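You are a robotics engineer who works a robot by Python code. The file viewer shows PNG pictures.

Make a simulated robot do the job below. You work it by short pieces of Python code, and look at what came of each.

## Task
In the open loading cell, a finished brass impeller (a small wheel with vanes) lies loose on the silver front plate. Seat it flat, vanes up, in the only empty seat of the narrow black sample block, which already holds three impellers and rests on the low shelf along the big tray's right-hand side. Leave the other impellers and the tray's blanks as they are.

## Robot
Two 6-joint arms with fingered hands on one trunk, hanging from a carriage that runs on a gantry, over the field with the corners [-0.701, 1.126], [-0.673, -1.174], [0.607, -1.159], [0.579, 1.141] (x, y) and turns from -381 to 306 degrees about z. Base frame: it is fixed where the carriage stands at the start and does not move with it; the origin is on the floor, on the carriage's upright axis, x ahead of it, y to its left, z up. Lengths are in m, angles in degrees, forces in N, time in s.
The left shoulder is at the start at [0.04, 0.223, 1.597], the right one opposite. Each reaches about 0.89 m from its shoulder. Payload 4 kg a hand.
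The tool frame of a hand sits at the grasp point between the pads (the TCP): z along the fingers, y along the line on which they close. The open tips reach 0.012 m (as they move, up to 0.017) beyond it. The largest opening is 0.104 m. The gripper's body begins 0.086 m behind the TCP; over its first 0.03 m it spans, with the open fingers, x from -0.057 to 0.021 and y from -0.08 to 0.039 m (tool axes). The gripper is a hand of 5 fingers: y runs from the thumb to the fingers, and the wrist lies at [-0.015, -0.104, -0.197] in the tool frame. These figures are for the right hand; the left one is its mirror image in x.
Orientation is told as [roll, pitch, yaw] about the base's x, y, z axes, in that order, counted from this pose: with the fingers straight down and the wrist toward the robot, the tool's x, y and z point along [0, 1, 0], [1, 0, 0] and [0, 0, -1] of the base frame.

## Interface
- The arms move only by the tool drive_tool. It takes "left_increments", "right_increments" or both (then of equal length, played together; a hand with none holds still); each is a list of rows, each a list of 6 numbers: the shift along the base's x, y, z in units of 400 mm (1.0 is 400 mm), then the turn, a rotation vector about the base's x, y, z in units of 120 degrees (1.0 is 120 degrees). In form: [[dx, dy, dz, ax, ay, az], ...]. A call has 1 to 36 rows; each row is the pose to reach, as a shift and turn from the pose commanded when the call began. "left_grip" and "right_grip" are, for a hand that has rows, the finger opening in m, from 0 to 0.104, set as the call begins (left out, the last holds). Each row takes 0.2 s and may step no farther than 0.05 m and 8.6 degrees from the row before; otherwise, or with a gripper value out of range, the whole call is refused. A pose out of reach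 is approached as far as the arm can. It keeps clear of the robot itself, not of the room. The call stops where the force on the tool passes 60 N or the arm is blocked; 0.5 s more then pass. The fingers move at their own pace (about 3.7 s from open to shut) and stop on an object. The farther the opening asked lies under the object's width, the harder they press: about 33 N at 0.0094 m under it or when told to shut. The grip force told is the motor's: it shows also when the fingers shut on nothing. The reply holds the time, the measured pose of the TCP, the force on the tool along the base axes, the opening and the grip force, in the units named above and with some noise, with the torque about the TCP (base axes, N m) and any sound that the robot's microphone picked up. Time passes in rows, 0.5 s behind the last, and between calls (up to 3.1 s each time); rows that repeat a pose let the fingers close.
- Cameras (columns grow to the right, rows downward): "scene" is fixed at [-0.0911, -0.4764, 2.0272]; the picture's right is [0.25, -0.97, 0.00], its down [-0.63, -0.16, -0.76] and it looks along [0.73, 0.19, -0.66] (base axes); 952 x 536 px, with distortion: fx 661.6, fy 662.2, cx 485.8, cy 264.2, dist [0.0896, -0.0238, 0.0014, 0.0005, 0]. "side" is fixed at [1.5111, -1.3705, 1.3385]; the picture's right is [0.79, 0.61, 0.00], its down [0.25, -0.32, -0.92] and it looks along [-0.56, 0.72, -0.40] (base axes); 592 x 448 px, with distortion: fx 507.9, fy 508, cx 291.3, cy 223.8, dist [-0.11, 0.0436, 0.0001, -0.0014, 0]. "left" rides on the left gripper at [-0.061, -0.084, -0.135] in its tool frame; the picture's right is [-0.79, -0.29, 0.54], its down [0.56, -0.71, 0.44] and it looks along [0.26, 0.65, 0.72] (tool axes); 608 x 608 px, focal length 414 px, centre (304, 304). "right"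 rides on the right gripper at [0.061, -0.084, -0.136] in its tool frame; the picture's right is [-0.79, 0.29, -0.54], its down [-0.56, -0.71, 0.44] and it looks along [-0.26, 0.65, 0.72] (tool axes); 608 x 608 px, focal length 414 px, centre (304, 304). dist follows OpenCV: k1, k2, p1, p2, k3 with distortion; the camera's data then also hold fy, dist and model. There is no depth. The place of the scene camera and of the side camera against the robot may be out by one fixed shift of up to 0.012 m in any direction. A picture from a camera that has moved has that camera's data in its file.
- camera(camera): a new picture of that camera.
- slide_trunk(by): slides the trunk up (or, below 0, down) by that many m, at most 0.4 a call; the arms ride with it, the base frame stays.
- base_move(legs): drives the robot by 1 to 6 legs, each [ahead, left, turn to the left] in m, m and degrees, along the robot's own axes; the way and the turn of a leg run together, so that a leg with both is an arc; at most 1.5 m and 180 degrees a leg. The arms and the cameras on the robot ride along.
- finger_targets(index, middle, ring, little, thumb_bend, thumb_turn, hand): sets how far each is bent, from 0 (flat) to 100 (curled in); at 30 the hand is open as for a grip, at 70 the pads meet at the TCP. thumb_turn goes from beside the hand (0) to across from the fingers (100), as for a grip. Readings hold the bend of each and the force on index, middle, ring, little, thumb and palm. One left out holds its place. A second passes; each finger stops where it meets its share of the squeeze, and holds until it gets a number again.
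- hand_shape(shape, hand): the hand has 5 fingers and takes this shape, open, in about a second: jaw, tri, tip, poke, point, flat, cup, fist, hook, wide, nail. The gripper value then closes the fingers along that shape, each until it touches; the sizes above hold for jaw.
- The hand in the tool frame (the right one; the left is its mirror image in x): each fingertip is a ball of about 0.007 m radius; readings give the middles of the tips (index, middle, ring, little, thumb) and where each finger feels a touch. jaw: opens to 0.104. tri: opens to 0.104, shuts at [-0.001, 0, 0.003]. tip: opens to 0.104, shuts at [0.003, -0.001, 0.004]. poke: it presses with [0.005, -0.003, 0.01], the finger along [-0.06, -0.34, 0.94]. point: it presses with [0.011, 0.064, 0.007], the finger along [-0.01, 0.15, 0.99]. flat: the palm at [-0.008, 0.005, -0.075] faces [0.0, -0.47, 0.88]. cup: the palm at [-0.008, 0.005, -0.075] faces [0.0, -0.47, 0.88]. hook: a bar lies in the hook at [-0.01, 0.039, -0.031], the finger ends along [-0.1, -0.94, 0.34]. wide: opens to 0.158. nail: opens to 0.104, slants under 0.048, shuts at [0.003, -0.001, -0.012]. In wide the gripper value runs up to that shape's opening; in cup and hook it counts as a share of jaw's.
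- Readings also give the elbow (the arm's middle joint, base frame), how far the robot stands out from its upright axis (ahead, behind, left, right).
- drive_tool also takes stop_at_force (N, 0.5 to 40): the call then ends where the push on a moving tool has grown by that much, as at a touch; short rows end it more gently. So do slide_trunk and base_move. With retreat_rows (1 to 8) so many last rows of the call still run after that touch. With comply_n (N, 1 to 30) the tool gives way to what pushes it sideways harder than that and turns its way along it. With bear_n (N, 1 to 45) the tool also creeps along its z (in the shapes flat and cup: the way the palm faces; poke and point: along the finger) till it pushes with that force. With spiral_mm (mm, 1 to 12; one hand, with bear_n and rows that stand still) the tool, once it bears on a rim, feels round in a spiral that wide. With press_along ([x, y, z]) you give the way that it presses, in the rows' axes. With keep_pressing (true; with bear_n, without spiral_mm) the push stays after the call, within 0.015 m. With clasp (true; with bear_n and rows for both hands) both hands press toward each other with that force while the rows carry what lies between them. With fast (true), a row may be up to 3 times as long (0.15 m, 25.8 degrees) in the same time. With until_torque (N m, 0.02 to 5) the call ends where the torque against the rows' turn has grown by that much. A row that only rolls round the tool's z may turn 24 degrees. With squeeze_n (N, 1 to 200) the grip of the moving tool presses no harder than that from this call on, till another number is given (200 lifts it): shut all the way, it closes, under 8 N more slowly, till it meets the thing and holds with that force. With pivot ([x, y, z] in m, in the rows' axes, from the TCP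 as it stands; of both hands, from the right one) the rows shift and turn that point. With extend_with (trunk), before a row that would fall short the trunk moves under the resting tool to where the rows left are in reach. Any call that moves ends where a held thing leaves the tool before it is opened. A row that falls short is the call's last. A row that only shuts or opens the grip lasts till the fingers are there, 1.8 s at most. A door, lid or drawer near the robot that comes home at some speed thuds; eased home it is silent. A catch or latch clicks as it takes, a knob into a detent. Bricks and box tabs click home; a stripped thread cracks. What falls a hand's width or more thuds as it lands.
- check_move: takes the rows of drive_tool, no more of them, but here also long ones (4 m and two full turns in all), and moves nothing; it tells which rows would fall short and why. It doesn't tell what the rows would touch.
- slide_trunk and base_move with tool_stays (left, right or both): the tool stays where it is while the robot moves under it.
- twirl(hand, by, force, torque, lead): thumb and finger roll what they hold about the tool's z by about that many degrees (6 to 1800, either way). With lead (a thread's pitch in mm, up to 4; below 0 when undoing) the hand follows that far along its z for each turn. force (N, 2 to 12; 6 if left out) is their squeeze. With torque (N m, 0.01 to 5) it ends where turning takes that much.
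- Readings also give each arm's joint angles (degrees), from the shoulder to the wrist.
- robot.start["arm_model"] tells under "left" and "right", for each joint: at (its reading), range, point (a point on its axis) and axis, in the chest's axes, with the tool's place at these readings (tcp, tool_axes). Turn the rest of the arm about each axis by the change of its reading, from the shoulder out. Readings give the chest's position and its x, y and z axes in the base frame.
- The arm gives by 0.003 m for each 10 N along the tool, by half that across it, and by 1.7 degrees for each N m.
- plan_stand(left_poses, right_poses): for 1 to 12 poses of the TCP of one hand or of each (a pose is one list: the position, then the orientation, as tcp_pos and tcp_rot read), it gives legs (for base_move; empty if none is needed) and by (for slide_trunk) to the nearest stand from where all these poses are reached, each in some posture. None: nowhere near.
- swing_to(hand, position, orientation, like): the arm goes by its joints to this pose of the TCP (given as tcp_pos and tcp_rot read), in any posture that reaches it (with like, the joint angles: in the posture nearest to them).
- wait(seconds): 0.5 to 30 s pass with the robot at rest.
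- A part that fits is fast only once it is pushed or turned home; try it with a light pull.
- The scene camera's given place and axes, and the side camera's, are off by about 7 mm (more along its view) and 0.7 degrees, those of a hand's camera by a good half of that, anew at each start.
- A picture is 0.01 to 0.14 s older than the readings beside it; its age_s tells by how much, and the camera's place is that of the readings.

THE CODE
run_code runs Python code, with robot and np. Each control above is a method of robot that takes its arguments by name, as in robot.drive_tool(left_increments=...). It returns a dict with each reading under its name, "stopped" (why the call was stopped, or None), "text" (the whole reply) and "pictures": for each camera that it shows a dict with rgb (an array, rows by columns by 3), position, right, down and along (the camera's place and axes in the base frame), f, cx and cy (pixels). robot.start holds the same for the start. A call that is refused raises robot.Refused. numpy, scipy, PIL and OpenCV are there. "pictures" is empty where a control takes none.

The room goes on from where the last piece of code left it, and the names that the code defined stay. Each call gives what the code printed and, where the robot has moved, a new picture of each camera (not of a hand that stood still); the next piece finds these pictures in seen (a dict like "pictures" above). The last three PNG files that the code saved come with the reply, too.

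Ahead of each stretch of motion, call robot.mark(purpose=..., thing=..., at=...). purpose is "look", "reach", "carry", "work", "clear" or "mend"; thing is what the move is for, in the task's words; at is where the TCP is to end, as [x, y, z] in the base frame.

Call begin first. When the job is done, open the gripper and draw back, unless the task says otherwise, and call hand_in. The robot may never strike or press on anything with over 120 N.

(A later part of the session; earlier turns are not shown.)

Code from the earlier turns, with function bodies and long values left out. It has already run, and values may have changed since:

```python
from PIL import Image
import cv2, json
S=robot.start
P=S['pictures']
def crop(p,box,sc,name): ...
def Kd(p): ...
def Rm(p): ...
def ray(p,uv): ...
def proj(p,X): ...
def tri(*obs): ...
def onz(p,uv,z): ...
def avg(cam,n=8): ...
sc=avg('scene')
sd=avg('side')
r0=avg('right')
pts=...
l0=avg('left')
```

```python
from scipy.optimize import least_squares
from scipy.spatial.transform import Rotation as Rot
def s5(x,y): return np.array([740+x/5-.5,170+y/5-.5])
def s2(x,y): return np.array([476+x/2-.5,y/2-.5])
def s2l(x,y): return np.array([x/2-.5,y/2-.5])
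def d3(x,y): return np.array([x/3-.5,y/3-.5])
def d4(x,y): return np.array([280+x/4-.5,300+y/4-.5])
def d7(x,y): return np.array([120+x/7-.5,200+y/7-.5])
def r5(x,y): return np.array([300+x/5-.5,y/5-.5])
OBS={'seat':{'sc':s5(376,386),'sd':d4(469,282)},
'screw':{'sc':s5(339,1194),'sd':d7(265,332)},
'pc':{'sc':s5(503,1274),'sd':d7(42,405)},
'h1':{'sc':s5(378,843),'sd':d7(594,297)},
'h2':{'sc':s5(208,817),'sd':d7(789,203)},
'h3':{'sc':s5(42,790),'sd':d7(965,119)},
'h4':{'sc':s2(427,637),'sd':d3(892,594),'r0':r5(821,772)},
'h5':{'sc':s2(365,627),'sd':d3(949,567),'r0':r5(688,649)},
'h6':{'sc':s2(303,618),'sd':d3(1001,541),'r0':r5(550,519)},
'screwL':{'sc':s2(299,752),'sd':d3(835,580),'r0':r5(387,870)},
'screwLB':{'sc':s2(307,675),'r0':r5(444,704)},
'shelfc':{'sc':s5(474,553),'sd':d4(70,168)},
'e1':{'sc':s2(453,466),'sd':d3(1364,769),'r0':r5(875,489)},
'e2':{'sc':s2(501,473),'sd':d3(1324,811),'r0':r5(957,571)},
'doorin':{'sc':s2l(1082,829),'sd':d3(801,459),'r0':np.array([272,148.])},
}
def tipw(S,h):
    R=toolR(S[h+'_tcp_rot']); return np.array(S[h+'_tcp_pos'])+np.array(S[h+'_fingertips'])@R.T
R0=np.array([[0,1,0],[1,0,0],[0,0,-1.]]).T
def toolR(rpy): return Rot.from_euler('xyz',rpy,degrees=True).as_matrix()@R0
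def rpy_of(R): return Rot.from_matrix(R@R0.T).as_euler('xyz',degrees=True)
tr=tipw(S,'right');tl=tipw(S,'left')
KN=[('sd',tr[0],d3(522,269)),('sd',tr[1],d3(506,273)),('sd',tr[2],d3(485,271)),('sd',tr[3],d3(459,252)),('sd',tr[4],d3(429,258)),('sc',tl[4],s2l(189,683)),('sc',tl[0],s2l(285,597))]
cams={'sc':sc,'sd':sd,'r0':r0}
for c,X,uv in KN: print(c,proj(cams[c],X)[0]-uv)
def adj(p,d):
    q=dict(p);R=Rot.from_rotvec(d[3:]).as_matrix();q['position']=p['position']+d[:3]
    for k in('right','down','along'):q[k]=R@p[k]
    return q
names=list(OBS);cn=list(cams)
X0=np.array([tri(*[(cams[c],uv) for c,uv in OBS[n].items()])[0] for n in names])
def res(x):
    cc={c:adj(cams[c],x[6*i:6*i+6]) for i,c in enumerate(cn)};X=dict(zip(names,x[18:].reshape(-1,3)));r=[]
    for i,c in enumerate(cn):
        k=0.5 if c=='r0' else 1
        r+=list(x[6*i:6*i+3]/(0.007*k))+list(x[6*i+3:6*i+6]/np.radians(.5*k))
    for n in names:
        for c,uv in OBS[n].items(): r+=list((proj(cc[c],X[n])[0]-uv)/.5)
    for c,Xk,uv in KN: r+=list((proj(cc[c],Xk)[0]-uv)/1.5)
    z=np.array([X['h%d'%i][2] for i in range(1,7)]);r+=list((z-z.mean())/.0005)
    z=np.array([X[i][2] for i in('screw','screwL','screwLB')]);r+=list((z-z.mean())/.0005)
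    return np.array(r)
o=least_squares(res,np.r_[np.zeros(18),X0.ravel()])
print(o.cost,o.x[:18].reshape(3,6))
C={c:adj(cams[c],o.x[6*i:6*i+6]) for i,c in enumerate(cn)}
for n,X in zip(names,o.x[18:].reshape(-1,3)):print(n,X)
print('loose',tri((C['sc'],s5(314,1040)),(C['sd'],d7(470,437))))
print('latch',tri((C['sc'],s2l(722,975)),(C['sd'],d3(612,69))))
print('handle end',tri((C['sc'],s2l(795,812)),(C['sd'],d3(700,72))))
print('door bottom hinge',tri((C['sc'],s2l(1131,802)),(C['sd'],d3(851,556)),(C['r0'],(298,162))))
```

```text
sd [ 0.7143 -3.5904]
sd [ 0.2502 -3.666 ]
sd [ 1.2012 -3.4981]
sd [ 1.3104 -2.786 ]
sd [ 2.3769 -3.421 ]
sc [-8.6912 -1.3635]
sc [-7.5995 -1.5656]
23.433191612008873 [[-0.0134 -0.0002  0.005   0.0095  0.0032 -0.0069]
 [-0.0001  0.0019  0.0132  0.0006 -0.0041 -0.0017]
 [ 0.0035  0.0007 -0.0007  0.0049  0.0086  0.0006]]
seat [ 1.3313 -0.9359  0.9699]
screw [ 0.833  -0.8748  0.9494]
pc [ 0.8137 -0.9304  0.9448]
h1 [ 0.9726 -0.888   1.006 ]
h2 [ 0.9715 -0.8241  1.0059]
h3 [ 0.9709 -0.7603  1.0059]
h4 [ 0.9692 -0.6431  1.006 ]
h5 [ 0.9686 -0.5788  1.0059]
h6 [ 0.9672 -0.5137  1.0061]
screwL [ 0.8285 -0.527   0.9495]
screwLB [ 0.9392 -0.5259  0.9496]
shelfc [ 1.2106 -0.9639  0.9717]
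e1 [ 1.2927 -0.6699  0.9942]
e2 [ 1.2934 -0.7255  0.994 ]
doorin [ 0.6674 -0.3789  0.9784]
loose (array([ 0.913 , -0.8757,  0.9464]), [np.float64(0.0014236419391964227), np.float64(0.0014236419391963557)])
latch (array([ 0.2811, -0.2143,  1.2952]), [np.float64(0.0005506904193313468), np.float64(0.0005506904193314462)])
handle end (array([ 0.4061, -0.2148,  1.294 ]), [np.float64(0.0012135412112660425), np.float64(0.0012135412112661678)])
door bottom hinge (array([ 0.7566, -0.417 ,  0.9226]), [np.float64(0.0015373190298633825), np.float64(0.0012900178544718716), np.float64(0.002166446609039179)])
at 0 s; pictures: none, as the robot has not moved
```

```python
def onx(p,uv,x):
    o,v=ray(p,uv); return o+v*(x-o[0])/v[0]
def ony(p,uv,y):
    o,v=ray(p,uv); return o+v*(y-o[1])/v[1]
print('door free bottom',onz(C['sd'],d3(622,408),.922))
for uv in [(270,5),(480,600),(640,1065)]: print('door edge',onx(C['sc'],s2l(*uv),.24))
for x in (.76,.8,.85):
  print(x)
  for uv in [(719,867),(952,495)]: print(' pillar sc',onx(C['sc'],s2(*uv),x))
  for uv in [(783,893),(952,622),(860,950)]: print(' orange sc',onx(C['sc'],s2(*uv),x))
  for uv in [(270,20),(368,800),(335,770),(245,830)]: print(' pillar sd',onx(C['sd'],d3(*uv),x))
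for uv in [(719,867),(765,878),(765,900),(783,893),(790,925),(860,950),(185,775),(185,795)]: print('sill',uv,onz(C['sc'],s2(*uv),.92))
print('left post',onz(C['sc'],s2(262,678),.945),onz(C['sc'],s2(236,676),.945))
print('bar corner',tri((C['sc'],s5(432,877)),(C['sd'],d7(492,320))),tri((C['sc'],s5(428,822)),(C['sd'],d7(588,361))))
print('rail',tri((C['sc'],s5(378,812)),(C['sd'],d7(655,378))))
print('back corner',onz(C['sc'],s2(637,365),1.006))
print('clamp',onz(C['sc'],s2(503,690),.99),onz(C['sc'],s2(440,675),1.0))
for rpy in ([0,0,0],[0,0,-30],[0,0,30],[0,0,-90],[0,0,90]):
    for h in('right','left'):
        r=robot.plan_stand(**{h+'_poses':[[1.331,-.936,.985]+rpy,[1.331,-.936,1.06]+rpy]})
        print(h,rpy,r['text'] if isinstance(r,dict) else r)
```

```text
door free bottom [ 0.2319 -0.1808  0.922 ]
door edge [ 0.24   -0.1727  1.8858]
door edge [ 0.24   -0.1701  1.6392]
door edge [ 0.24   -0.1713  1.2449]
0.76
 pillar sc [ 0.76   -0.9036  0.9817]
 pillar sc [ 0.76   -0.9153  1.4226]
 orange sc [ 0.76   -0.961   0.9636]
 orange sc [ 0.76   -0.9596  1.3098]
 orange sc [ 0.76   -1.0422  0.9056]
 pillar sd [ 0.76   -0.9012  1.3506]
 pillar sd [ 0.76   -0.9062  0.8988]
 pillar sd [ 0.76   -0.9255  0.9277]
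 pillar sd [ 0.76   -0.9896  0.9146]
0.8
 pillar sc [ 0.8    -0.9233  0.9331]
 pillar sc [ 0.8    -0.9356  1.3944]
 orange sc [ 0.8    -0.9835  0.9142]
 orange sc [ 0.8    -0.982   1.2764]
 orange sc [ 0.8    -1.0683  0.8535]
 pillar sd [ 0.8    -0.9261  1.3507]
 pillar sd [ 0.8    -0.9308  0.9229]
 pillar sd [ 0.8    -0.9491  0.9503]
 pillar sd [ 0.8    -1.0097  0.9378]
0.85
 pillar sc [ 0.85   -0.948   0.8723]
 pillar sc [ 0.85   -0.9609  1.3592]
 orange sc [ 0.85   -1.0115  0.8524]
 orange sc [ 0.85   -1.0099  1.2346]
 orange sc [ 0.85   -1.101   0.7883]
 pillar sd [ 0.85   -0.9572  1.3507]
 pillar sd [ 0.85   -0.9616  0.9531]
 pillar sd [ 0.85   -0.9786  0.9785]
 pillar sd [ 0.85   -1.035   0.9669]
sill (719, 867) [ 0.8108 -0.9287  0.92  ]
sill (765, 878) [ 0.8087 -0.9678  0.92  ]
sill (765, 900) [ 0.7828 -0.9637  0.92  ]
sill (783, 893) [ 0.7953 -0.9808  0.92  ]
sill (790, 925) [ 0.7603 -0.9807  0.92  ]
sill (860, 950) [ 0.7489 -1.0349  0.92  ]
sill (185, 775) [ 0.793  -0.4167  0.92  ]
sill (185, 795) [ 0.7674 -0.4206  0.92  ]
left post [ 0.926  -0.4798  0.945 ] [ 0.9221 -0.4518  0.945 ]
bar corner (array([ 0.9602, -0.9071,  1.004 ]), [np.float64(2.9253496508816262e-05), np.float64(2.9253496508941863e-05)]) (array([ 0.9919, -0.9089,  1.0044]), [np.float64(0.0005346998938281467), np.float64(0.0005346998938281363)])
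rail (array([ 0.9991, -0.8943,  0.9973]), [np.float64(0.0010907928482551924), np.float64(0.0010907928482551536)])
back corner [ 1.5562 -0.898   1.006 ]
clamp [ 0.9268 -0.7214  0.99  ] [ 0.9227 -0.6574  1.    ]
right [0, 0, 0] legs: [[0.5978, -0.6768, 0.0], [0.0, 0.0, 30.0]]
by: -0.2
left [0, 0, 0] legs: [[0.5987, -0.7518, 0.0], [0.0, 0.0, -60.0]]
by: -0.2
right [0, 0, -30] legs: [[0.5969, -0.6018, 0.0], [0.0, 0.0, 30.0]]
by: -0.3
left [0, 0, -30] legs: [[0.5978, -0.6768, 0.0], [0.0, 0.0, -60.0]]
by: -0.3
right [0, 0, 30] legs: [[0.5978, -0.6768, 0.0], [0.0, 0.0, 30.0]]
by: -0.3
left [0, 0, 30] legs: [[0.5987, -0.7518, 0.0], [0.0, 0.0, -60.0]]
by: -0.3
right [0, 0, -90] legs: [[0.5996, -0.8268, 0.0], [0.0, 0.0, 60.0]]
by: -0.2
left [0, 0, -90] legs: [[0.5987, -0.7518, 0.0], [0.0, 0.0, -60.0]]
by: -0.4
right [0, 0, 90] legs: [[0.5996, -0.8313, 0.0], [0.0, 0.0, 30.0]]
by: -0.4
left [0, 0, 90] legs: [[0.525, -1.05, 0.0], [0.0, 0.0, -60.0]]
by: -0.4
at 0 s; pictures: scene, side
```

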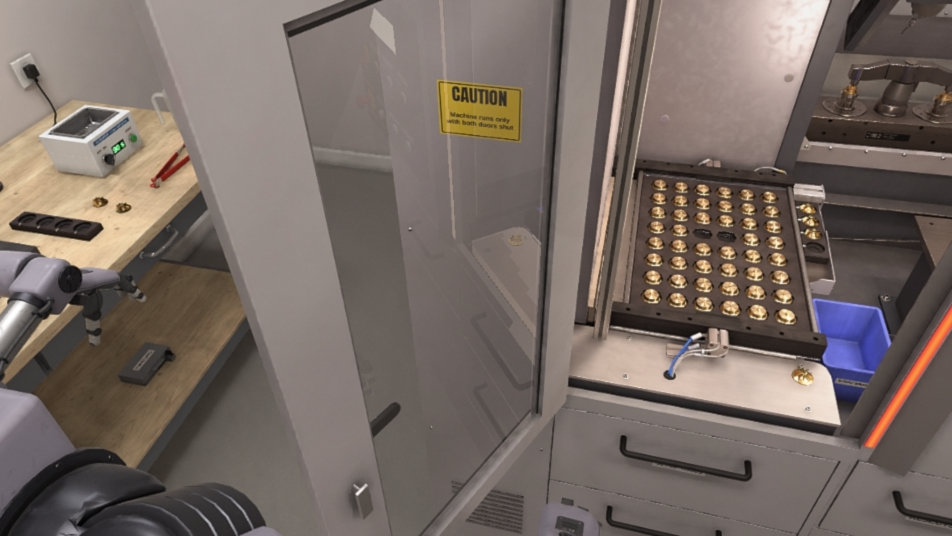

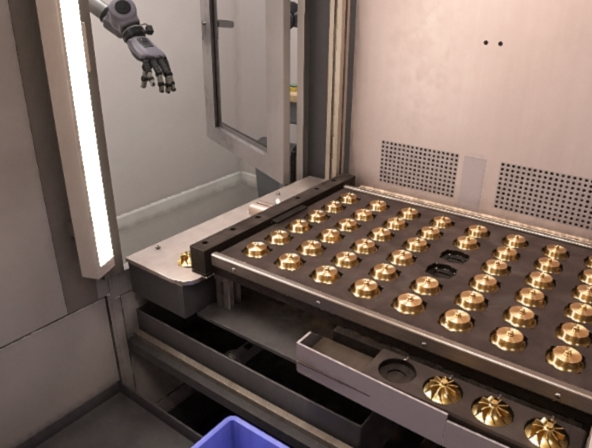

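```python
AM=S['arm_model']
def fk(h,q):
    m=AM[h];pts=np.array(m['point'],float);ax=np.array(m['axis'],float);d=np.radians(np.array(q)-m['at'])
    R=np.eye(3);t=np.zeros(3);out=[]
    for i in range(7):
        out.append(R@pts[i]+t)
        if i==2: continue
        Ri=Rot.from_rotvec(ax[i]/np.linalg.norm(ax[i])*d[i]).as_matrix()
        t=t+R@(pts[i]-Ri@pts[i]);R=R@Ri
    return R@np.array(m['tcp'])+t,R@np.array(m['tool_axes']).T,np.array(out)
def Rz(a): return Rot.from_euler('z',a,degrees=True).as_matrix()
IDX=[0,1,3,4,5,6]
def ik(h,stand,pos,R,q0):
    c=np.array([stand[0],stand[1],stand[3]]);B=Rz(stand[2]);pl=B.T@(np.array(pos)-c);Rl=B.T@R
    rg=np.array(AM[h]['range'])[IDX]
    def f(x):
        q=np.zeros(7);q[IDX]=x;p,Rr,_=fk(h,q)
        return np.r_[(p-pl)*1000,Rot.from_matrix(Rr@Rl.T).as_rotvec()*200]
    o=least_squares(f,np.clip(np.array(q0,float)[IDX],rg[:,0]+.1,rg[:,1]-.1),bounds=(rg[:,0],rg[:,1]),max_nfev=60)
    q=np.zeros(7);q[IDX]=o.x
    return q,np.linalg.norm(o.fun),fk(h,q)[2]@B.T+c
np.set_printoptions(precision=3,suppress=True,linewidth=170)
qr=S['right_joint angles']
for st in [(.58,-.65,30,1.35),(.58,-.62,45,1.35),(.58,-.6,60,1.35),(.55,-.6,45,1.35),(.58,-.62,45,1.45),(.58,-.62,45,1.25)]:
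  for pos,yaw in [((1.331,-.936,.985),-20),((1.331,-.936,.985),-50),((.913,-.876,.96),-50),((.913,-.876,.96),-80)]:
    q,e,J=ik('right',st,pos,toolR([0,0,yaw]),qr)
    print(st,pos[0],yaw,q.round(),round(e,1),'sh',J[1],'el',J[3],'wr',J[5])
crop(l0,(50,540,120,608),14,'a.png')
crop(sd,(465,385,585,448),12,'b.png')
```

```text
(0.58, -0.65, 30, 1.35) 1.331 -20 [ 14.  44.   0.  86.  16. -76.  48.] 0.0 sh [ 0.726 -0.823  1.35 ] el [ 0.924 -0.983  1.116] wr [ 1.228 -0.914  1.182]
(0.58, -0.65, 30, 1.35) 1.331 -50 [ 25.  34.   0.  76.  -4. -90.  68.] 0.0 sh [ 0.726 -0.823  1.35 ] el [ 0.95  -0.915  1.104] wr [ 1.252 -0.866  1.182]
(0.58, -0.65, 30, 1.35) 0.913 -50 [-37.  -7.   0. 144. -42. -94.  68.] 3.8 sh [ 0.726 -0.823  1.35 ] el [ 0.548 -0.88   1.06 ] wr [ 0.836 -0.802  1.154]
(0.58, -0.65, 30, 1.35) 0.913 -80 [ -26.   -6.    0.  138.  -47. -115.   88.] 4.8 sh [ 0.726 -0.823  1.35 ] el [ 0.599 -0.853  1.03 ] wr [ 0.874 -0.774  1.155]
(0.58, -0.62, 45, 1.35) 1.331 -20 [-33.  84.   0.  84.  46. -53.  83.] 49.7 sh [ 0.766 -0.749  1.35 ] el [ 1.012 -0.987  1.303] wr [ 1.282 -0.878  1.168]
(0.58, -0.62, 45, 1.35) 1.331 -50 [-30.  83.   0.  88.  44. -72. 111.] 19.1 sh [ 0.766 -0.749  1.35 ] el [ 1.011 -0.987  1.298] wr [ 1.273 -0.849  1.174]
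(0.58, -0.62, 45, 1.35) 0.913 -50 [-66.  13.   0. 144. -35. -91. 110.] 25.5 sh [ 0.766 -0.749  1.35 ] el [ 0.611 -1.011  1.186] wr [ 0.825 -0.79   1.129]
(0.58, -0.62, 45, 1.35) 0.913 -80 [ -54.   13.    0.  144.  -26. -115.  127.] 26.7 sh [ 0.766 -0.749  1.35 ] el [ 0.641 -0.982  1.128] wr [ 0.863 -0.76   1.129]
(0.58, -0.6, 60, 1.35) 1.331 -20 [-66.  89.   0.  35. 158. -39.  -1.] 95.1 sh [ 0.793 -0.677  1.35 ] el [ 1.096 -0.841  1.321] wr [ 1.34  -0.984  1.174]
(0.58, -0.6, 60, 1.35) 1.331 -50 [-53.  89.   0.  57.  84. -56.  91.] 89.8 sh [ 0.793 -0.677  1.35 ] el [ 1.098 -0.837  1.322] wr [ 1.373 -0.85   1.155]
(0.58, -0.6, 60, 1.35) 0.913 -50 [ -66.    7.    0.  143.  -34. -109.  116.] 74.1 sh [ 0.793 -0.677  1.35 ] el [ 0.68  -0.958  1.183] wr [ 0.851 -0.702  1.123]
(0.58, -0.6, 60, 1.35) 0.913 -80 [ -66.    8.    0.  143.  -26. -115.  143.] 57.9 sh [ 0.793 -0.677  1.35 ] el [ 0.684 -0.959  1.184] wr [ 0.856 -0.706  1.116]
(0.55, -0.6, 45, 1.35) 1.331 -20 [-33.  85.   0.  77.  52. -45.  77.] 34.2 sh [ 0.736 -0.729  1.35 ] el [ 0.985 -0.966  1.308] wr [ 1.268 -0.897  1.175]
(0.55, -0.6, 45, 1.35) 1.331 -50 [-30.  84.   0.  82.  47. -65. 106.] 6.8 sh [ 0.736 -0.729  1.35 ] el [ 0.983 -0.966  1.302] wr [ 1.26  -0.861  1.18 ]
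(0.55, -0.6, 45, 1.35) 0.913 -50 [-66.  28.   0. 144. -25. -99. 121.] 29.7 sh [ 0.736 -0.729  1.35 ] el [ 0.664 -1.032  1.199] wr [ 0.828 -0.773  1.13 ]
(0.55, -0.6, 45, 1.35) 0.913 -80 [ -60.   34.    0.  144.   -7. -115.  149.] 31.3 sh [ 0.736 -0.729  1.35 ] el [ 0.709 -1.03   1.181] wr [ 0.864 -0.76   1.123]
(0.58, -0.62, 45, 1.45) 1.331 -20 [-35.  71.   0.  81.  27. -40.  90.] 0.0 sh [ 0.766 -0.749  1.45 ] el [ 0.966 -1.008  1.34 ] wr [ 1.228 -0.914  1.182]
(0.58, -0.62, 45, 1.45) 1.331 -50 [-14.  58.   0.  77.  22. -70.  98.] 0.0 sh [ 0.766 -0.749  1.45 ] el [ 0.962 -0.967  1.267] wr [ 1.252 -0.866  1.182]
(0.58, -0.62, 45, 1.45) 0.913 -50 [-63.  14.   0. 131. -29. -80. 116.] 0.0 sh [ 0.766 -0.749  1.45 ] el [ 0.625 -1.01   1.272] wr [ 0.834 -0.806  1.157]
(0.58, -0.62, 45, 1.45) 0.913 -80 [ -53.   16.    0.  131.  -16. -104.  135.] 0.0 sh [ 0.766 -0.749  1.45 ] el [ 0.66  -0.99   1.226] wr [ 0.88  -0.776  1.157]
(0.58, -0.62, 45, 1.25) 1.331 -20 [-10.  85.   0.  80.  57. -76.  62.] 75.8 sh [ 0.766 -0.749  1.25 ] el [ 1.026 -0.974  1.215] wr [ 1.328 -0.867  1.187]
(0.58, -0.62, 45, 1.25) 1.331 -50 [-11.  83.   0.  87.  48. -91.  97.] 44.6 sh [ 0.766 -0.749  1.25 ] el [ 1.023 -0.975  1.204] wr [ 1.308 -0.83   1.176]
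(0.58, -0.62, 45, 1.25) 0.913 -50 [ -46.   -3.    0.  144.  -59. -106.   83.] 97.0 sh [ 0.766 -0.749  1.25 ] el [ 0.595 -0.897  0.988] wr [ 0.84  -0.716  1.055]
(0.58, -0.62, 45, 1.25) 0.913 -80 [ -41.   -8.    0.  144.  -64. -115.   97.] 88.2 sh [ 0.766 -0.749  1.25 ] el [ 0.591 -0.856  0.972] wr [ 0.842 -0.697  1.063]
at 0 s; pictures: a.png, b.png
```

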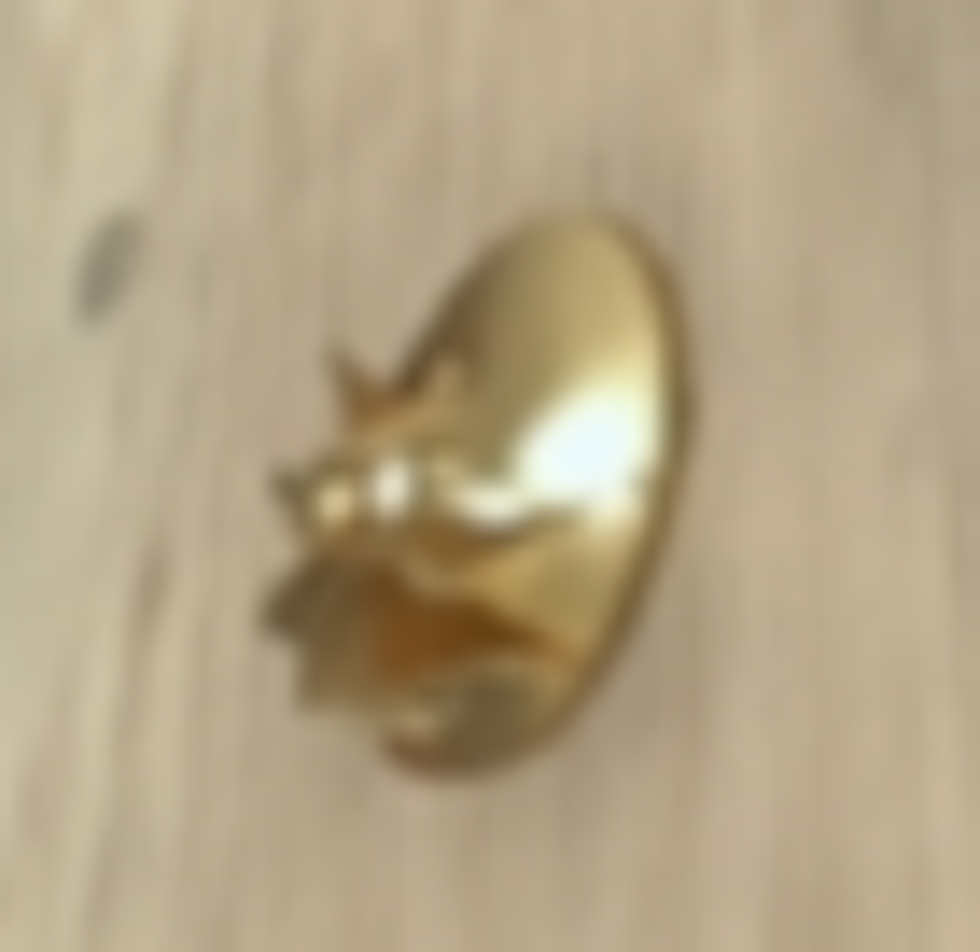

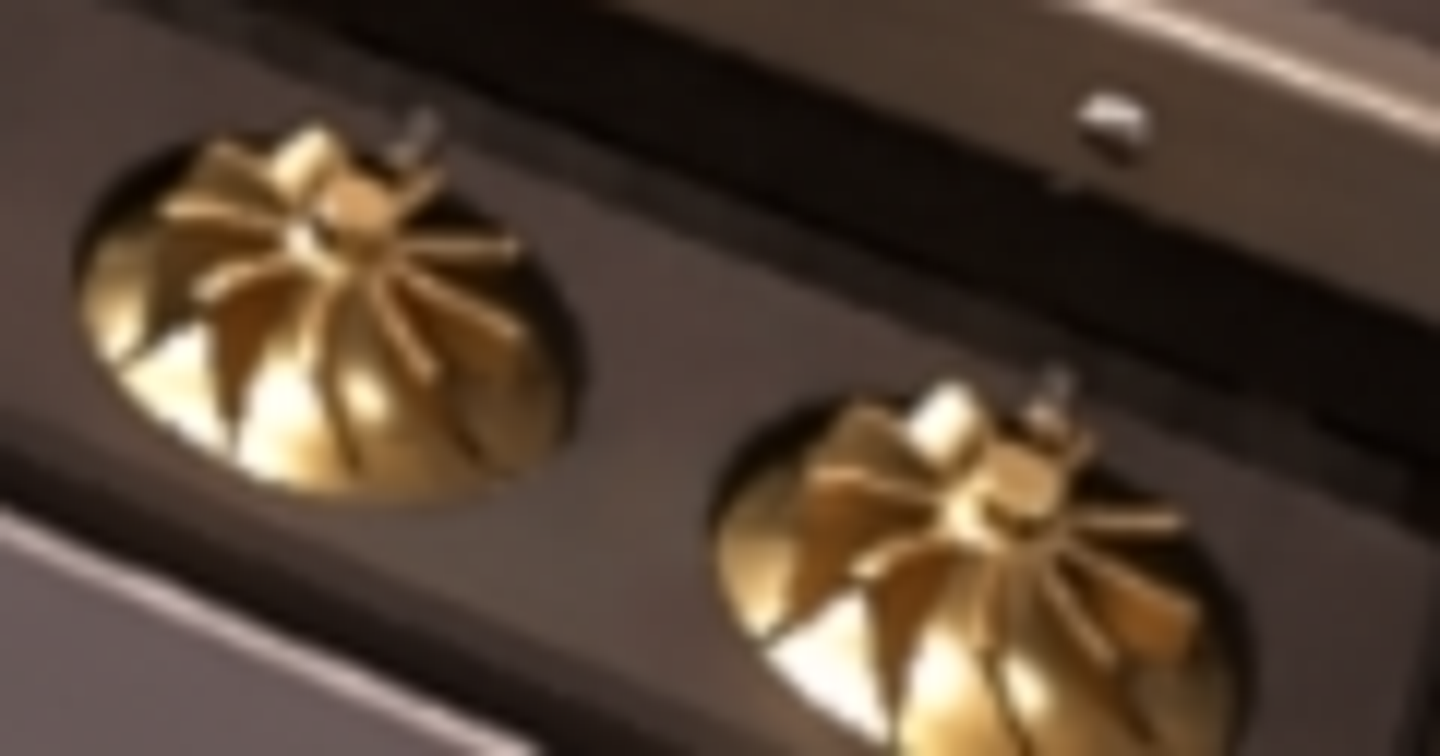

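```python
import time
def circ(c,r,n=100):
    a=np.linspace(0,2*np.pi,n);return np.array(c)+np.c_[r*np.cos(a),r*np.sin(a),0*a]
def fitc(pts):
    pts=np.array(pts)[:,:2];A=np.c_[2*pts,np.ones(len(pts))];s=np.linalg.lstsq(A,(pts**2).sum(1),rcond=None)[0];r=np.sqrt(s[2]+s[0]**2+s[1]**2)
    return s[:2],r,np.std(np.linalg.norm(pts-s[:2],axis=1))
d12=lambda x,y:np.array([465+x/12-.5,385+y/12-.5]);d8=lambda x,y:np.array([360+x/8-.5,340+y/8-.5])
np.set_printoptions(precision=4)
print('seat',fitc([onz(C['sd'],d8(*u),.970) for u in [(145,228),(190,168),(270,148),(350,160),(420,205),(453,265),(415,325),(330,345),(240,328),(170,280)]]))
print('seat2',fitc([onz(C['sd'],d12(*u),.970) for u in [(72,270),(110,185),(200,138),(540,270),(588,365),(550,460),(400,503),(250,478),(130,395)]]))
for z in(.976,.978,.98,.982,.984,.986):
    print(z,'vanes',fitc([onz(C['sd'],d12(*u),z) for u in [(162,208),(197,297),(310,362),(433,378),(522,332),(520,246),(440,175),(320,128),(215,145)]]),'nose',onz(C['sd'],d12(357,198),z))
# fast FK
def mk(h):
    m=AM[h];return np.array(m['point'],float),np.array([a/np.linalg.norm(a) if np.linalg.norm(a) else a for a in np.array(m['axis'],float)]),np.array(m['at']),np.array(m['tcp']),np.array(m['tool_axes']).T
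MK={h:mk(h) for h in AM}
def fk(h,q):
    pts,ax,at,tcp,TA=MK[h];d=np.radians(q-at);R=np.eye(3);t=np.zeros(3);out=[]
    for i in range(7):
        out.append(R@pts[i]+t)
        if i==2: continue
        Ri=cv2.Rodrigues(ax[i]*d[i])[0];t=t+R@(pts[i]-Ri@pts[i]);R=R@Ri
    return R@tcp+t,R@TA,np.array(out)
def boxd(P,lo,hi): return np.linalg.norm(np.maximum(0,np.maximum(np.array(lo)-P,P-np.array(hi))),axis=1)
def envd(P):
    P=np.atleast_2d(P);a=np.array([.757,-.417]);b=np.array([.228,-.179]);u=(b-a)/np.linalg.norm(b-a);n=np.array([u[1],-u[0]])
    L=np.c_[(P[:,:2]-a)@u,(P[:,:2]-a)@n,P[:,2]]
    return np.array([boxd(L,(0,0,.92),(.58,.035,2.1)),boxd(L,(.38,-.035,1.23),(.54,.09,1.32)),boxd(P,(.73,-3,0),(2,.4,.95)),boxd(P,(.75,-3,0),(.87,-.945,2.2)),boxd(P,(.76,-.42,0),(2,.4,2.2)),boxd(P,(.92,-.485,0),(.96,-.42,2.2)),boxd(P,(.92,-.91,0),(1.56,-.42,1.015))])
EN=['door','latch','front','pillar','leftwall','post','tray']
def seg(a,b,n=6): return a+(b-a)*np.linspace(0,1,n)[:,None]
def armclear(J):
    Pp=np.r_[seg(J[1],J[3]),seg(J[3],J[5])];r=np.r_[np.linspace(.09,.075,6),np.linspace(.075,.05,6)]
    D=envd(Pp)-r;i=np.unravel_index(D.argmin(),D.shape);return D.min(),EN[i[0]],i[1]
def bodyclear(st):
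    c=np.array([st[0],st[1],st[3]]);Pp=np.array([[0,0,0],[.02,.1,0],[.02,-.1,0],[.04,.223,0],[.04,-.223,0]])@Rz(st[2]).T+c
    return (envd(Pp)-np.array([.14,.13,.13,.09,.09])).min()
t0=time.time();RES=[]
rng=np.random.default_rng(0)
while time.time()-t0<40:
    h=rng.choice(['left','right'])
    st=(rng.uniform(.48,.595),rng.uniform(-.95,-.55),rng.uniform(10,70)*(1 if h=='right' else -1.2),rng.uniform(1.3,1.6))
    bc=bodyclear(st)
    if bc<.01: continue
    yaw=rng.uniform(-90,0)
    q,e,J=ik(h,st,(1.331,-.936,.985),toolR([0,0,yaw]),[20,20,0,70,0,-70,40 if h=='right' else 0])
    if e>.5: continue
    ac=armclear(J);RES.append((min(bc,ac[0]),h,np.round(st,3),round(yaw),q.round(),round(bc,3),ac))
for h in('right','left'):
    for r in sorted([r for r in RES if r[1]==h],key=lambda r:-r[0])[:12]:print(*r[1:])
```

```text
seat (array([ 1.3315, -0.9356]), np.float64(0.021298752234095508), np.float64(0.00032348118627199303))
seat2 (array([ 1.4409, -0.9352]), np.float64(0.02177565557389326), np.float64(0.0003411322584285777))
0.976 vanes (array([ 1.4409, -0.9334]), np.float64(0.015239276881490486), np.float64(0.0003117259409771191)) nose [ 1.4397 -0.9263  0.976 ]
0.978 vanes (array([ 1.4413, -0.9357]), np.float64(0.01515815401455365), np.float64(0.0003100665379586656)) nose [ 1.44   -0.9286  0.978 ]
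0.98 vanes (array([ 1.4417, -0.938 ]), np.float64(0.015077031147542613), np.float64(0.0003084071349402488)) nose [ 1.4404 -0.931   0.98  ]
0.982 vanes (array([ 1.442 , -0.9403]), np.float64(0.01499590828043396), np.float64(0.00030674773192248097)) nose [ 1.4408 -0.9333  0.982 ]
0.984 vanes (array([ 1.4424, -0.9426]), np.float64(0.01491478541348663), np.float64(0.00030508832890417106)) nose [ 1.4412 -0.9357  0.984 ]
0.986 vanes (array([ 1.4428, -0.9449]), np.float64(0.014833662546493704), np.float64(0.0003034289258857533)) nose [ 1.4416 -0.9381  0.986 ]
right [ 0.517 -0.61  60.534  1.55 ] -47 [  1.  51.   0.  20.  26. -35.  78.] 0.115 (np.float64(0.11232644696127599), 'pillar', np.int64(4))
right [ 0.582 -0.615 64.437  1.577] -86 [  0.  48.   0.  19.  28. -57. 113.] 0.1 (np.float64(0.11722376540357109), 'tray', np.int64(11))
right [ 0.56  -0.643 53.876  1.583] -67 [ 18.  41.   0.  16.   4. -49.  99.] 0.112 (np.float64(0.09941255981492478), 'pillar', np.int64(3))
right [ 0.541 -0.654 57.081  1.563] -68 [ 17.  44.   0.  17.   8. -51.  99.] 0.114 (np.float64(0.09771689266003453), 'pillar', np.int64(3))
right [ 0.541 -0.619 62.874  1.577] -47 [-12.  49.   0.  31.  26. -36.  91.] 0.118 (np.float64(0.08871715134391257), 'pillar', np.int64(4))
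right [ 0.528 -0.596 59.489  1.53 ] -57 [ -9.  54.   0.  36.  29. -48.  94.] 0.097 (np.float64(0.08834271649885451), 'pillar', np.int64(4))
right [ 0.486 -0.615 54.839  1.347] -86 [ 25.  60.   0.  34.  16. -86.  98.] 0.087 (np.float64(0.09490370899662577), 'pillar', np.int64(4))
right [ 0.486 -0.561 69.743  1.342] -85 [-64.  84.   0.  36. 103. -57. 104.] 0.086 (np.float64(0.09830476727767301), 'leftwall', np.int64(0))
right [ 0.55  -0.584 68.376  1.543] -48 [-41.  56.   0.  46.  40. -32. 106.] 0.083 (np.float64(0.09672407416970656), 'pillar', np.int64(5))
right [ 0.561 -0.616 69.493  1.588] -21 [-34.  48.   0.  35.  30. -10.  85.] 0.104 (np.float64(0.07926001567985226), 'pillar', np.int64(5))
right [ 0.506 -0.57  57.926  1.424] -70 [-19.  68.   0.  48.  45. -64. 103.] 0.079 (np.float64(0.07856757181725839), 'pillar', np.int64(4))
right [ 0.591 -0.62  65.13   1.557] -66 [-37.  56.   0.  59.  36. -54. 125.] 0.102 (np.float64(0.07839683563952136), 'pillar', np.int64(4))
left [  0.514  -0.736 -66.639   1.469] -75 [ 45.  44.   0.  21.  64. -56. -64.] 0.137 (np.float64(0.11724428151621206), 'tray', np.int64(11))
left [  0.541  -0.696 -72.174   1.552] -4 [ 25.  31.   0.  35.  -5. -43.  63.] 0.148 (np.float64(0.11720565138801302), 'tray', np.int64(11))
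left [  0.57   -0.675 -78.706   1.598] -23 [ 14.  34.   0.  37.   8. -29.  47.] 0.133 (np.float64(0.1171641688614649), 'tray', np.int64(11))
left [  0.571  -0.714 -67.115   1.55 ] -22 [ 17.  29.   0.  52.   5. -42.  40.] 0.13 (np.float64(0.11716378061079195), 'tray', np.int64(11))
left [  0.526  -0.683 -75.984   1.556] -21 [ 23.  36.   0.  32.  12. -32.  39.] 0.158 (np.float64(0.11716373410748053), 'tray', np.int64(11))
left [  0.491  -0.713 -73.642   1.508] -19 [ 23.  40.   0.  39.  17. -40.  36.] 0.158 (np.float64(0.11716347408292709), 'tray', np.int64(11))
left [  0.508  -0.734 -57.645   1.444] -15 [ 37.  25.   0.  45.   1. -53.  32.] 0.143 (np.float64(0.11716314375948315), 'tray', np.int64(11))
left [  0.51   -0.696 -70.532   1.523] -21 [ 30.  34.   0.  33.  11. -37.  32.] 0.151 (np.float64(0.11716307937023566), 'tray', np.int64(11))
left [  0.508  -0.68  -80.38    1.542] -27 [ 17.  43.   0.  35.  27. -31.  28.] 0.167 (np.float64(0.11716270120463972), 'tray', np.int64(11))
left [  0.529  -0.711 -58.171   1.473] -21 [ 36.  23.   0.  44.   2. -48.  28.] 0.118 (np.float64(0.11716261817456734), 'tray', np.int64(11))
left [  0.519  -0.698 -65.251   1.518] -24 [ 35.  29.   0.  32.   9. -37.  26.] 0.132 (np.float64(0.11716233928963486), 'tray', np.int64(11))
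left [  0.502  -0.731 -56.727   1.446] -22 [ 40.  25.   0.  41.   7. -49.  21.] 0.137 (np.float64(0.11716166394594323), 'tray', np.int64(11))
at 0 s; pictures: none, as the robot has not moved
```

```python
np.set_printoptions(precision=3)
for uv in [(247,415),(200,405)]: print('bench imp',tri((C['sc'],s2l(*uv)),(l0,(50+510/14,540+500/14))))
for uv in [(400,365),(210,545),(0,740)]: print('bench edge',onz(C['sc'],s2l(*uv),.9))
q0=[0,50,0,40,25,-50,95]
for st in [(.54,-.62,55,1.496),(.53,-.61,55,1.496),(.54,-.61,50,1.496),(.55,-.62,50,1.496),(.55,-.62,45,1.496),(.53,-.62,50,1.446)]:
  print(st,bodyclear(st))
  for z in(.985,1.06):
   for yaw in (-55,-70):
    q,e,J=ik('right',st,(1.331,-.936,z),toolR([0,0,yaw]),q0)
    print('  ',z,yaw,q.round(),round(e,1),'el',J[3],armclear(J))
for q in ([-15,10,0,40,0,-10,0],[-25,10,0,50,0,-10,0],[-35,12,0,65,0,-20,0]):
    p,R,J=fk('left',np.array(q,float));print(q,p+[0,0,1.596],rpy_of(R),J[3],J[5])
```

```text
bench imp (array([0.421, 0.09 , 1.513]), [np.float64(0.047431151136503175), np.float64(0.047431151136503535)])
bench imp (array([0.428, 0.121, 1.503]), [np.float64(0.05646571030072961), np.float64(0.0564657103007298)])
bench edge [1.321 0.784 0.9  ]
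bench edge [0.902 0.786 0.9  ]
bench edge [0.578 0.788 0.9  ]
(0.54, -0.62, 55, 1.496) 0.10316849225271507
   0.985 -55 [-17.  58.   0.  58.  28. -59. 102.] 0.0 el [ 0.971 -0.903  1.313] (np.float64(0.019355007468391222), 'pillar', np.int64(4))
   0.985 -70 [ -4.  54.   0.  49.  24. -69. 105.] 0.0 el [ 0.983 -0.864  1.294] (np.float64(0.05090256192209937), 'pillar', np.int64(4))
   1.06 -55 [-51.  85.   0.  74.  53. -51. 123.] 7.8 el [ 1.024 -0.916  1.454] (np.float64(0.03649558624741983), 'pillar', np.int64(3))
   1.06 -70 [-30.  74.   0.  70.  47. -70. 120.] 0.0 el [ 1.003 -0.923  1.397] (np.float64(0.025828340808953548), 'pillar', np.int64(4))
(0.53, -0.61, 55, 1.496) 0.09815188462001032
   0.985 -55 [-13.  57.   0.  52.  27. -57.  97.] 0.0 el [ 0.966 -0.88   1.307] (np.float64(0.0333488454565536), 'pillar', np.int64(4))
   0.985 -70 [  1.  53.   0.  41.  22. -66. 101.] 0.0 el [ 0.982 -0.835  1.292] (np.float64(0.07140156870548726), 'pillar', np.int64(4))
   1.06 -55 [-52.  85.   0.  72.  55. -48. 121.] 3.0 el [ 1.014 -0.905  1.455] (np.float64(0.04110685131706339), 'pillar', np.int64(4))
   1.06 -70 [-23.  70.   0.  65.  44. -71. 114.] 0.0 el [ 0.991 -0.906  1.378] (np.float64(0.027566382811852322), 'pillar', np.int64(4))
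(0.54, -0.61, 50, 1.496) 0.07591607152811417
   0.985 -55 [ -3.  52.   0.  53.  19. -61.  92.] 0.0 el [ 0.958 -0.882  1.284] (np.float64(0.02625305219828583), 'pillar', np.int64(4))
   0.985 -70 [  9.  49.   0.  42.  13. -68.  98.] 0.0 el [ 0.978 -0.838  1.277] (np.float64(0.06496065133453992), 'pillar', np.int64(4))
   1.06 -55 [-22.  69.   0.  72.  35. -66. 104.] 0.0 el [ 0.97  -0.942  1.368] (np.float64(-0.007096334979395116), 'pillar', np.int64(4))
   1.06 -70 [ -6.  61.   0.  64.  28. -79. 105.] 0.0 el [ 0.976 -0.905  1.326] (np.float64(0.01759467431345048), 'pillar', np.int64(4))
(0.55, -0.62, 50, 1.496) 0.08093267916081892
   0.985 -55 [ -6.  53.   0.  58.  19. -63.  96.] 0.0 el [ 0.961 -0.903  1.286] (np.float64(0.011599243656460603), 'pillar', np.int64(4))
   0.985 -70 [  5.  49.   0.  49.  15. -72. 102.] 0.0 el [ 0.977 -0.863  1.275] (np.float64(0.04607913930474307), 'pillar', np.int64(4))
   1.06 -55 [-26.  71.   0.  76.  37. -66. 109.] 0.0 el [ 0.981 -0.959  1.381] (np.float64(-0.006723673492684587), 'pillar', np.int64(4))
   1.06 -70 [ -9.  62.   0.  68.  30. -81. 109.] 0.0 el [ 0.982 -0.926  1.332] (np.float64(0.008865410991641301), 'pillar', np.int64(4))
(0.55, -0.62, 45, 1.496) 0.06355419395930326
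   0.985 -55 [  7.  46.   0.  53.   9. -65.  88.] 0.0 el [ 0.952 -0.883  1.262] (np.float64(0.019029734790634426), 'pillar', np.int64(4))
   0.985 -70 [ 17.  43.   0.  42.   4. -71.  96.] 0.0 el [ 0.975 -0.842  1.264] (np.float64(0.05652919113873868), 'pillar', np.int64(4))
   1.06 -55 [ -3.  57.   0.  71.  21. -75.  93.] 0.0 el [ 0.954 -0.938  1.306] (np.float64(-0.01794496376294248), 'pillar', np.int64(4))
   1.06 -70 [  8.  51.   0.  62.  15. -85.  98.] 0.0 el [ 0.969 -0.897  1.288] (np.float64(0.01569878486779651), 'pillar', np.int64(4))
(0.53, -0.62, 50, 1.446) 0.08913853906861088
   0.985 -55 [ -8.  59.   0.  63.  25. -68.  95.] 0.0 el [ 0.956 -0.917  1.266] (np.float64(-0.0017436213632385789), 'pillar', np.int64(4))
   0.985 -70 [  5.  54.   0.  53.  19. -77. 100.] 0.0 el [ 0.971 -0.874  1.247] (np.float64(0.03383502685701978), 'pillar', np.int64(4))
   1.06 -55 [-36.  84.   0.  77.  51. -62. 113.] 3.7 el [ 0.992 -0.949  1.401] (np.float64(0.0013236374143785479), 'pillar', np.int64(4))
   1.06 -70 [ -8.  68.   0.  69.  35. -84. 107.] 0.0 el [ 0.978 -0.928  1.312] (np.float64(0.002035906343911875), 'pillar', np.int64(4))
[-15, 10, 0, 40, 0, -10, 0] [0.112 0.41  0.761] [10.406 21.888  1.303] [-0.018  0.283 -0.335] [ 0.088  0.389 -0.614]
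[-25, 10, 0, 50, 0, -10, 0] [0.056 0.401 0.775] [ 9.768 22.043 -0.565] [-0.076  0.283 -0.32 ] [ 0.033  0.383 -0.6  ]
[-35, 12, 0, 65, 0, -20, 0] [0.013 0.411 0.811] [11.029 27.159 -1.867] [-0.128  0.294 -0.293] [ 0.009  0.389 -0.562]
at 0 s; pictures: none, as the robot has not moved
```

```python
out=[]
for hd in(50,55,60,65):
 for x in(.49,.51,.53,.55):
  for y in(-.59,-.61,-.63):
    st=(x,y,hd,1.596);a=ik('right',st,(1.331,-.936,1.055),toolR([0,0,-35]),q0);b=ik('right',(x,y,hd,1.541),(1.331,-.936,.984),toolR([0,0,-35]),q0)
    if max(a[1],b[1])>.5 or b[0][3]<26: continue
    out.append((min(armclear(a[2])[0],armclear(b[2])[0],bodyclear(st)),st,a[0].round(),b[0].round(),round(bodyclear(st),3)))
for r in sorted(out,key=lambda r:-r[0])[:12]:print(round(r[0],3),*r[1:])
for x in(.14,.18,.22,.26):
  st=(x,-.61,58,1.596)
  for z in(1.055,.962):
    q,e,J=ik('right',st,(.913,-.876,z),toolR([0,0,-70]),q0);print(st,z,q.round(),round(e,1),J[3],J[5],armclear(J))
```

```text
0.067 (0.53, -0.59, 65, 1.596) [-39.  59.   0.  46.  39. -26.  93.] [-31.  55.   0.  39.  39. -26.  86.] 0.1
0.064 (0.51, -0.61, 65, 1.596) [-28.  58.   0.  40.  41. -29.  84.] [-18.  54.   0.  30.  41. -27.  74.] 0.126
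0.063 (0.55, -0.59, 65, 1.596) [-48.  60.   0.  54.  33. -25. 108.] [-41.  57.   0.  49.  33. -25. 100.] 0.091
0.052 (0.51, -0.61, 60, 1.596) [-17.  56.   0.  40.  34. -34.  78.] [ -7.  53.   0.  30.  33. -31.  70.] 0.117
0.051 (0.53, -0.61, 65, 1.596) [-40.  59.   0.  50.  36. -28.  98.] [-32.  56.   0.  44.  35. -28.  92.] 0.118
0.05 (0.53, -0.59, 60, 1.596) [-28.  58.   0.  47.  35. -31.  87.] [-21.  55.   0.  40.  34. -30.  81.] 0.091
0.049 (0.55, -0.61, 65, 1.596) [-49.  61.   0.  57.  31. -28. 111.] [-42.  57.   0.  53.  30. -28. 104.] 0.11
0.044 (0.51, -0.63, 65, 1.596) [-30.  58.   0.  45.  37. -32.  89.] [-21.  55.   0.  37.  36. -30.  82.] 0.144
0.043 (0.55, -0.59, 60, 1.596) [-38.  60.   0.  55.  31. -31.  99.] [-31.  56.   0.  50.  30. -31.  93.] 0.083
0.04 (0.53, -0.59, 50, 1.596) [ -2.  51.   0.  43.  22. -40.  71.] [  4.  49.   0.  34.  20. -36.  67.] 0.062
0.04 (0.53, -0.59, 55, 1.596) [-16.  55.   0.  46.  29. -36.  79.] [ -9.  52.   0.  38.  27. -34.  74.] 0.08
0.037 (0.55, -0.63, 65, 1.596) [-49.  61.   0.  60.  29. -31. 113.] [-42.  58.   0.  56.  28. -31. 107.] 0.128
(0.14, -0.61, 58, 1.596) 1.055 [ -9.  52.   0.  54.  23. -71. 113.] 0.0 [ 0.577 -0.841  1.38 ] [ 0.863 -0.783  1.252] (np.float64(0.07509726164570674), 'pillar', np.int64(8))
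(0.14, -0.61, 58, 1.596) 0.962 [ 16.  40.   0.  12.   4. -45. 107.] 16.9 [ 0.59  -0.726  1.35 ] [ 0.843 -0.785  1.168] (np.float64(0.10971038751618571), 'pillar', np.int64(11))
(0.18, -0.61, 58, 1.596) 1.055 [-24.  55.   0.  70.  28. -73. 124.] 0.0 [ 0.603 -0.888  1.405] [ 0.863 -0.783  1.252] (np.float64(0.04292017826882075), 'pillar', np.int64(8))
(0.18, -0.61, 58, 1.596) 0.962 [  2.  40.   0.  33.  10. -56. 112.] 0.0 [ 0.597 -0.779  1.333] [ 0.863 -0.783  1.159] (np.float64(0.10361514325883808), 'pillar', np.int64(9))
(0.22, -0.61, 58, 1.596) 1.055 [-36.  59.   0.  82.  31. -73. 135.] 0.0 [ 0.638 -0.918  1.434] [ 0.863 -0.783  1.252] (np.float64(0.016183269154176172), 'pillar', np.int64(7))
(0.22, -0.61, 58, 1.596) 0.962 [-13.  41.   0.  53.  13. -64. 121.] 0.0 [ 0.604 -0.839  1.335] [ 0.863 -0.783  1.159] (np.float64(0.07031719763317187), 'pillar', np.int64(8))
(0.26, -0.61, 58, 1.596) 1.055 [-46.  62.   0.  91.  32. -72. 145.] 0.0 [ 0.677 -0.936  1.462] [ 0.863 -0.783  1.252] (np.float64(-0.017035210991197668), 'pillar', np.int64(7))
(0.26, -0.61, 58, 1.596) 0.962 [-23.  41.   0.  65.  13. -68. 128.] 0.0 [ 0.621 -0.875  1.343] [ 0.863 -0.783  1.159] (np.float64(0.04631816856737524), 'pillar', np.int64(8))
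at 0 s; pictures: none, as the robot has not moved
```

```python
def ease(n):
    t=np.arange(1,n+1)/n;return t*t*(3-2*t)
def rows_from(poses,p0,R0_):
    return [list(np.r_[(p-p0)/.4,np.degrees(Rot.from_matrix(R@R0_.T).as_rotvec())/120].astype(float)) for p,R in poses]
def steps(rows):
    r=np.r_[np.zeros((1,6)),rows];Rs=Rot.from_rotvec(np.radians(r[:,3:]*120))
    return np.linalg.norm(np.diff(r[:,:3],axis=0),axis=1).max()*.4,np.degrees((Rs[1:]*Rs[:-1].inv()).magnitude().max())
def jrows(h,qa,qb,n):
    qa=np.array(qa,float);qb=np.array(qb,float);p0,Ra,_=fk(h,qa)
    return rows_from([fk(h,qa+(qb-qa)*s)[:2] for s in ease(n)],p0,Ra)
ST1=(.175,-.60,63,1.596)
for z in(1.055,.962):
    q,e,J=ik('right',ST1,(.913,-.876,z),toolR([0,0,-65]),q0);print(z,q.round(),round(e,1),J[3],armclear(J))
qpre,e,J=ik('right',ST1,(.875,-.825,1.075),toolR([0,0,-65]),q0);print(qpre,e,J[3],armclear(J))
qlt=np.array([-20,8,0,45,0,-15,0.])
LR=jrows('left',S['left_joint angles'],qlt,24);RR=jrows('right',S['right_joint angles'],qpre,24)
print(steps(LR),steps(RR))
print(np.array(RR)[::3,:3]*.4+S['right_tcp_pos'])
def Vm(th):
    th=np.radians(th)
    return np.eye(2) if abs(th)<1e-6 else np.array([[np.sin(th),-(1-np.cos(th))],[1-np.cos(th),np.sin(th)]])/th
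leg=np.linalg.solve(Vm(63),ST1[:2]);print(leg)
for s in np.linspace(0,1,9):
    c=np.r_[Vm(63*s)@leg*s,1.596];B=Rz(63*s);p,R,J=fk('right',qpre);pl,_,Jl=fk('left',qlt)
    print(c,'tcp',B@p+c,envd(B@p+c).min().round(3),armclear(J@B.T+c),armclear(Jl@B.T+c)[0].round(3),bodyclear((c[0],c[1],63*s,1.596)).round(3))
print(robot.check_move(left_increments=LR,right_increments=RR)['text'])
```

```text
1.055 [-41.  62.   0.  72.  37. -61. 131.] 0.0 [ 0.625 -0.878  1.456] (np.float64(0.04308865582947602), 'pillar', np.int64(8))
0.962 [-10.  43.   0.  36.  17. -51. 113.] 0.0 [ 0.596 -0.784  1.343] (np.float64(0.0988300046811183), 'pillar', np.int64(9))
[-54.275  71.989   0.     89.603  40.386 -64.108 149.045] 9.024931986398724e-13 [ 0.652 -0.875  1.509] (np.float64(0.044996519359764384), 'pillar', np.int64(5))
(np.float64(0.04248393152914515), np.float64(1.8312412874354338)) (np.float64(0.02233937957268105), np.float64(8.190666369079894))
[[ 0.323 -0.45   1.131]
 [ 0.313 -0.47   1.119]
 [ 0.293 -0.508  1.101]
 [ 0.263 -0.557  1.082]
 [ 0.225 -0.61   1.07 ]
 [ 0.184 -0.66   1.066]
 [ 0.147 -0.698  1.069]
 [ 0.121 -0.72   1.074]]
[-0.173 -0.635]
[-0.    -0.     1.596] tcp [ 0.117 -0.726  1.075] 0.532 (np.float64(0.10313851031001145), 'door', np.int64(0)) 0.332 0.093
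[-0.016 -0.081  1.596] tcp [ 0.2   -0.783  1.075] 0.545 (np.float64(0.11963118064354822), 'door', np.int64(0)) 0.295 0.081
[-0.021 -0.163  1.596] tcp [ 0.289 -0.829  1.075] 0.458 (np.float64(0.1499730100949693), 'door', np.int64(0)) 0.264 0.086
[-0.015 -0.244  1.596] tcp [ 0.384 -0.862  1.075] 0.368 (np.float64(0.18923220192493115), 'door', np.int64(0)) 0.243 0.107
[ 0.003 -0.325  1.596] tcp [ 0.482 -0.882  1.075] 0.275 (np.float64(0.227750233178425), 'door', np.int64(0)) 0.224 0.128
[ 0.031 -0.402  1.596] tcp [ 0.582 -0.888  1.075] 0.177 (np.float64(0.19498931576074974), 'pillar', np.int64(11)) 0.218 0.148
[ 0.07  -0.474  1.596] tcp [ 0.683 -0.881  1.075] 0.093 (np.float64(0.14224941602713498), 'pillar', np.int64(11)) 0.226 0.175
[ 0.118 -0.541  1.596] tcp [ 0.781 -0.86   1.075] 0.085 (np.float64(0.10072113995241383), 'pillar', np.int64(9)) 0.247 0.21
[ 0.175 -0.6    1.596] tcp [ 0.875 -0.825  1.075] 0.075 (np.float64(0.04499651935976433), 'pillar', np.int64(5)) 0.278 0.251
every row is in reach
left fingertips at the last pose, as now bent (base frame): [[0.112, 0.372, 0.731], [0.114, 0.392, 0.732], [0.116, 0.413, 0.738], [0.122, 0.434, 0.759], [0.009, 0.38, 0.786]]
right fingertips at the last pose, as now bent (base frame): [[0.09, -0.778, 1.073], [0.073, -0.766, 1.072], [0.056, -0.753, 1.076], [0.04, -0.735, 1.094], [0.153, -0.679, 1.074]]
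at 0 s; pictures: scene, side
```

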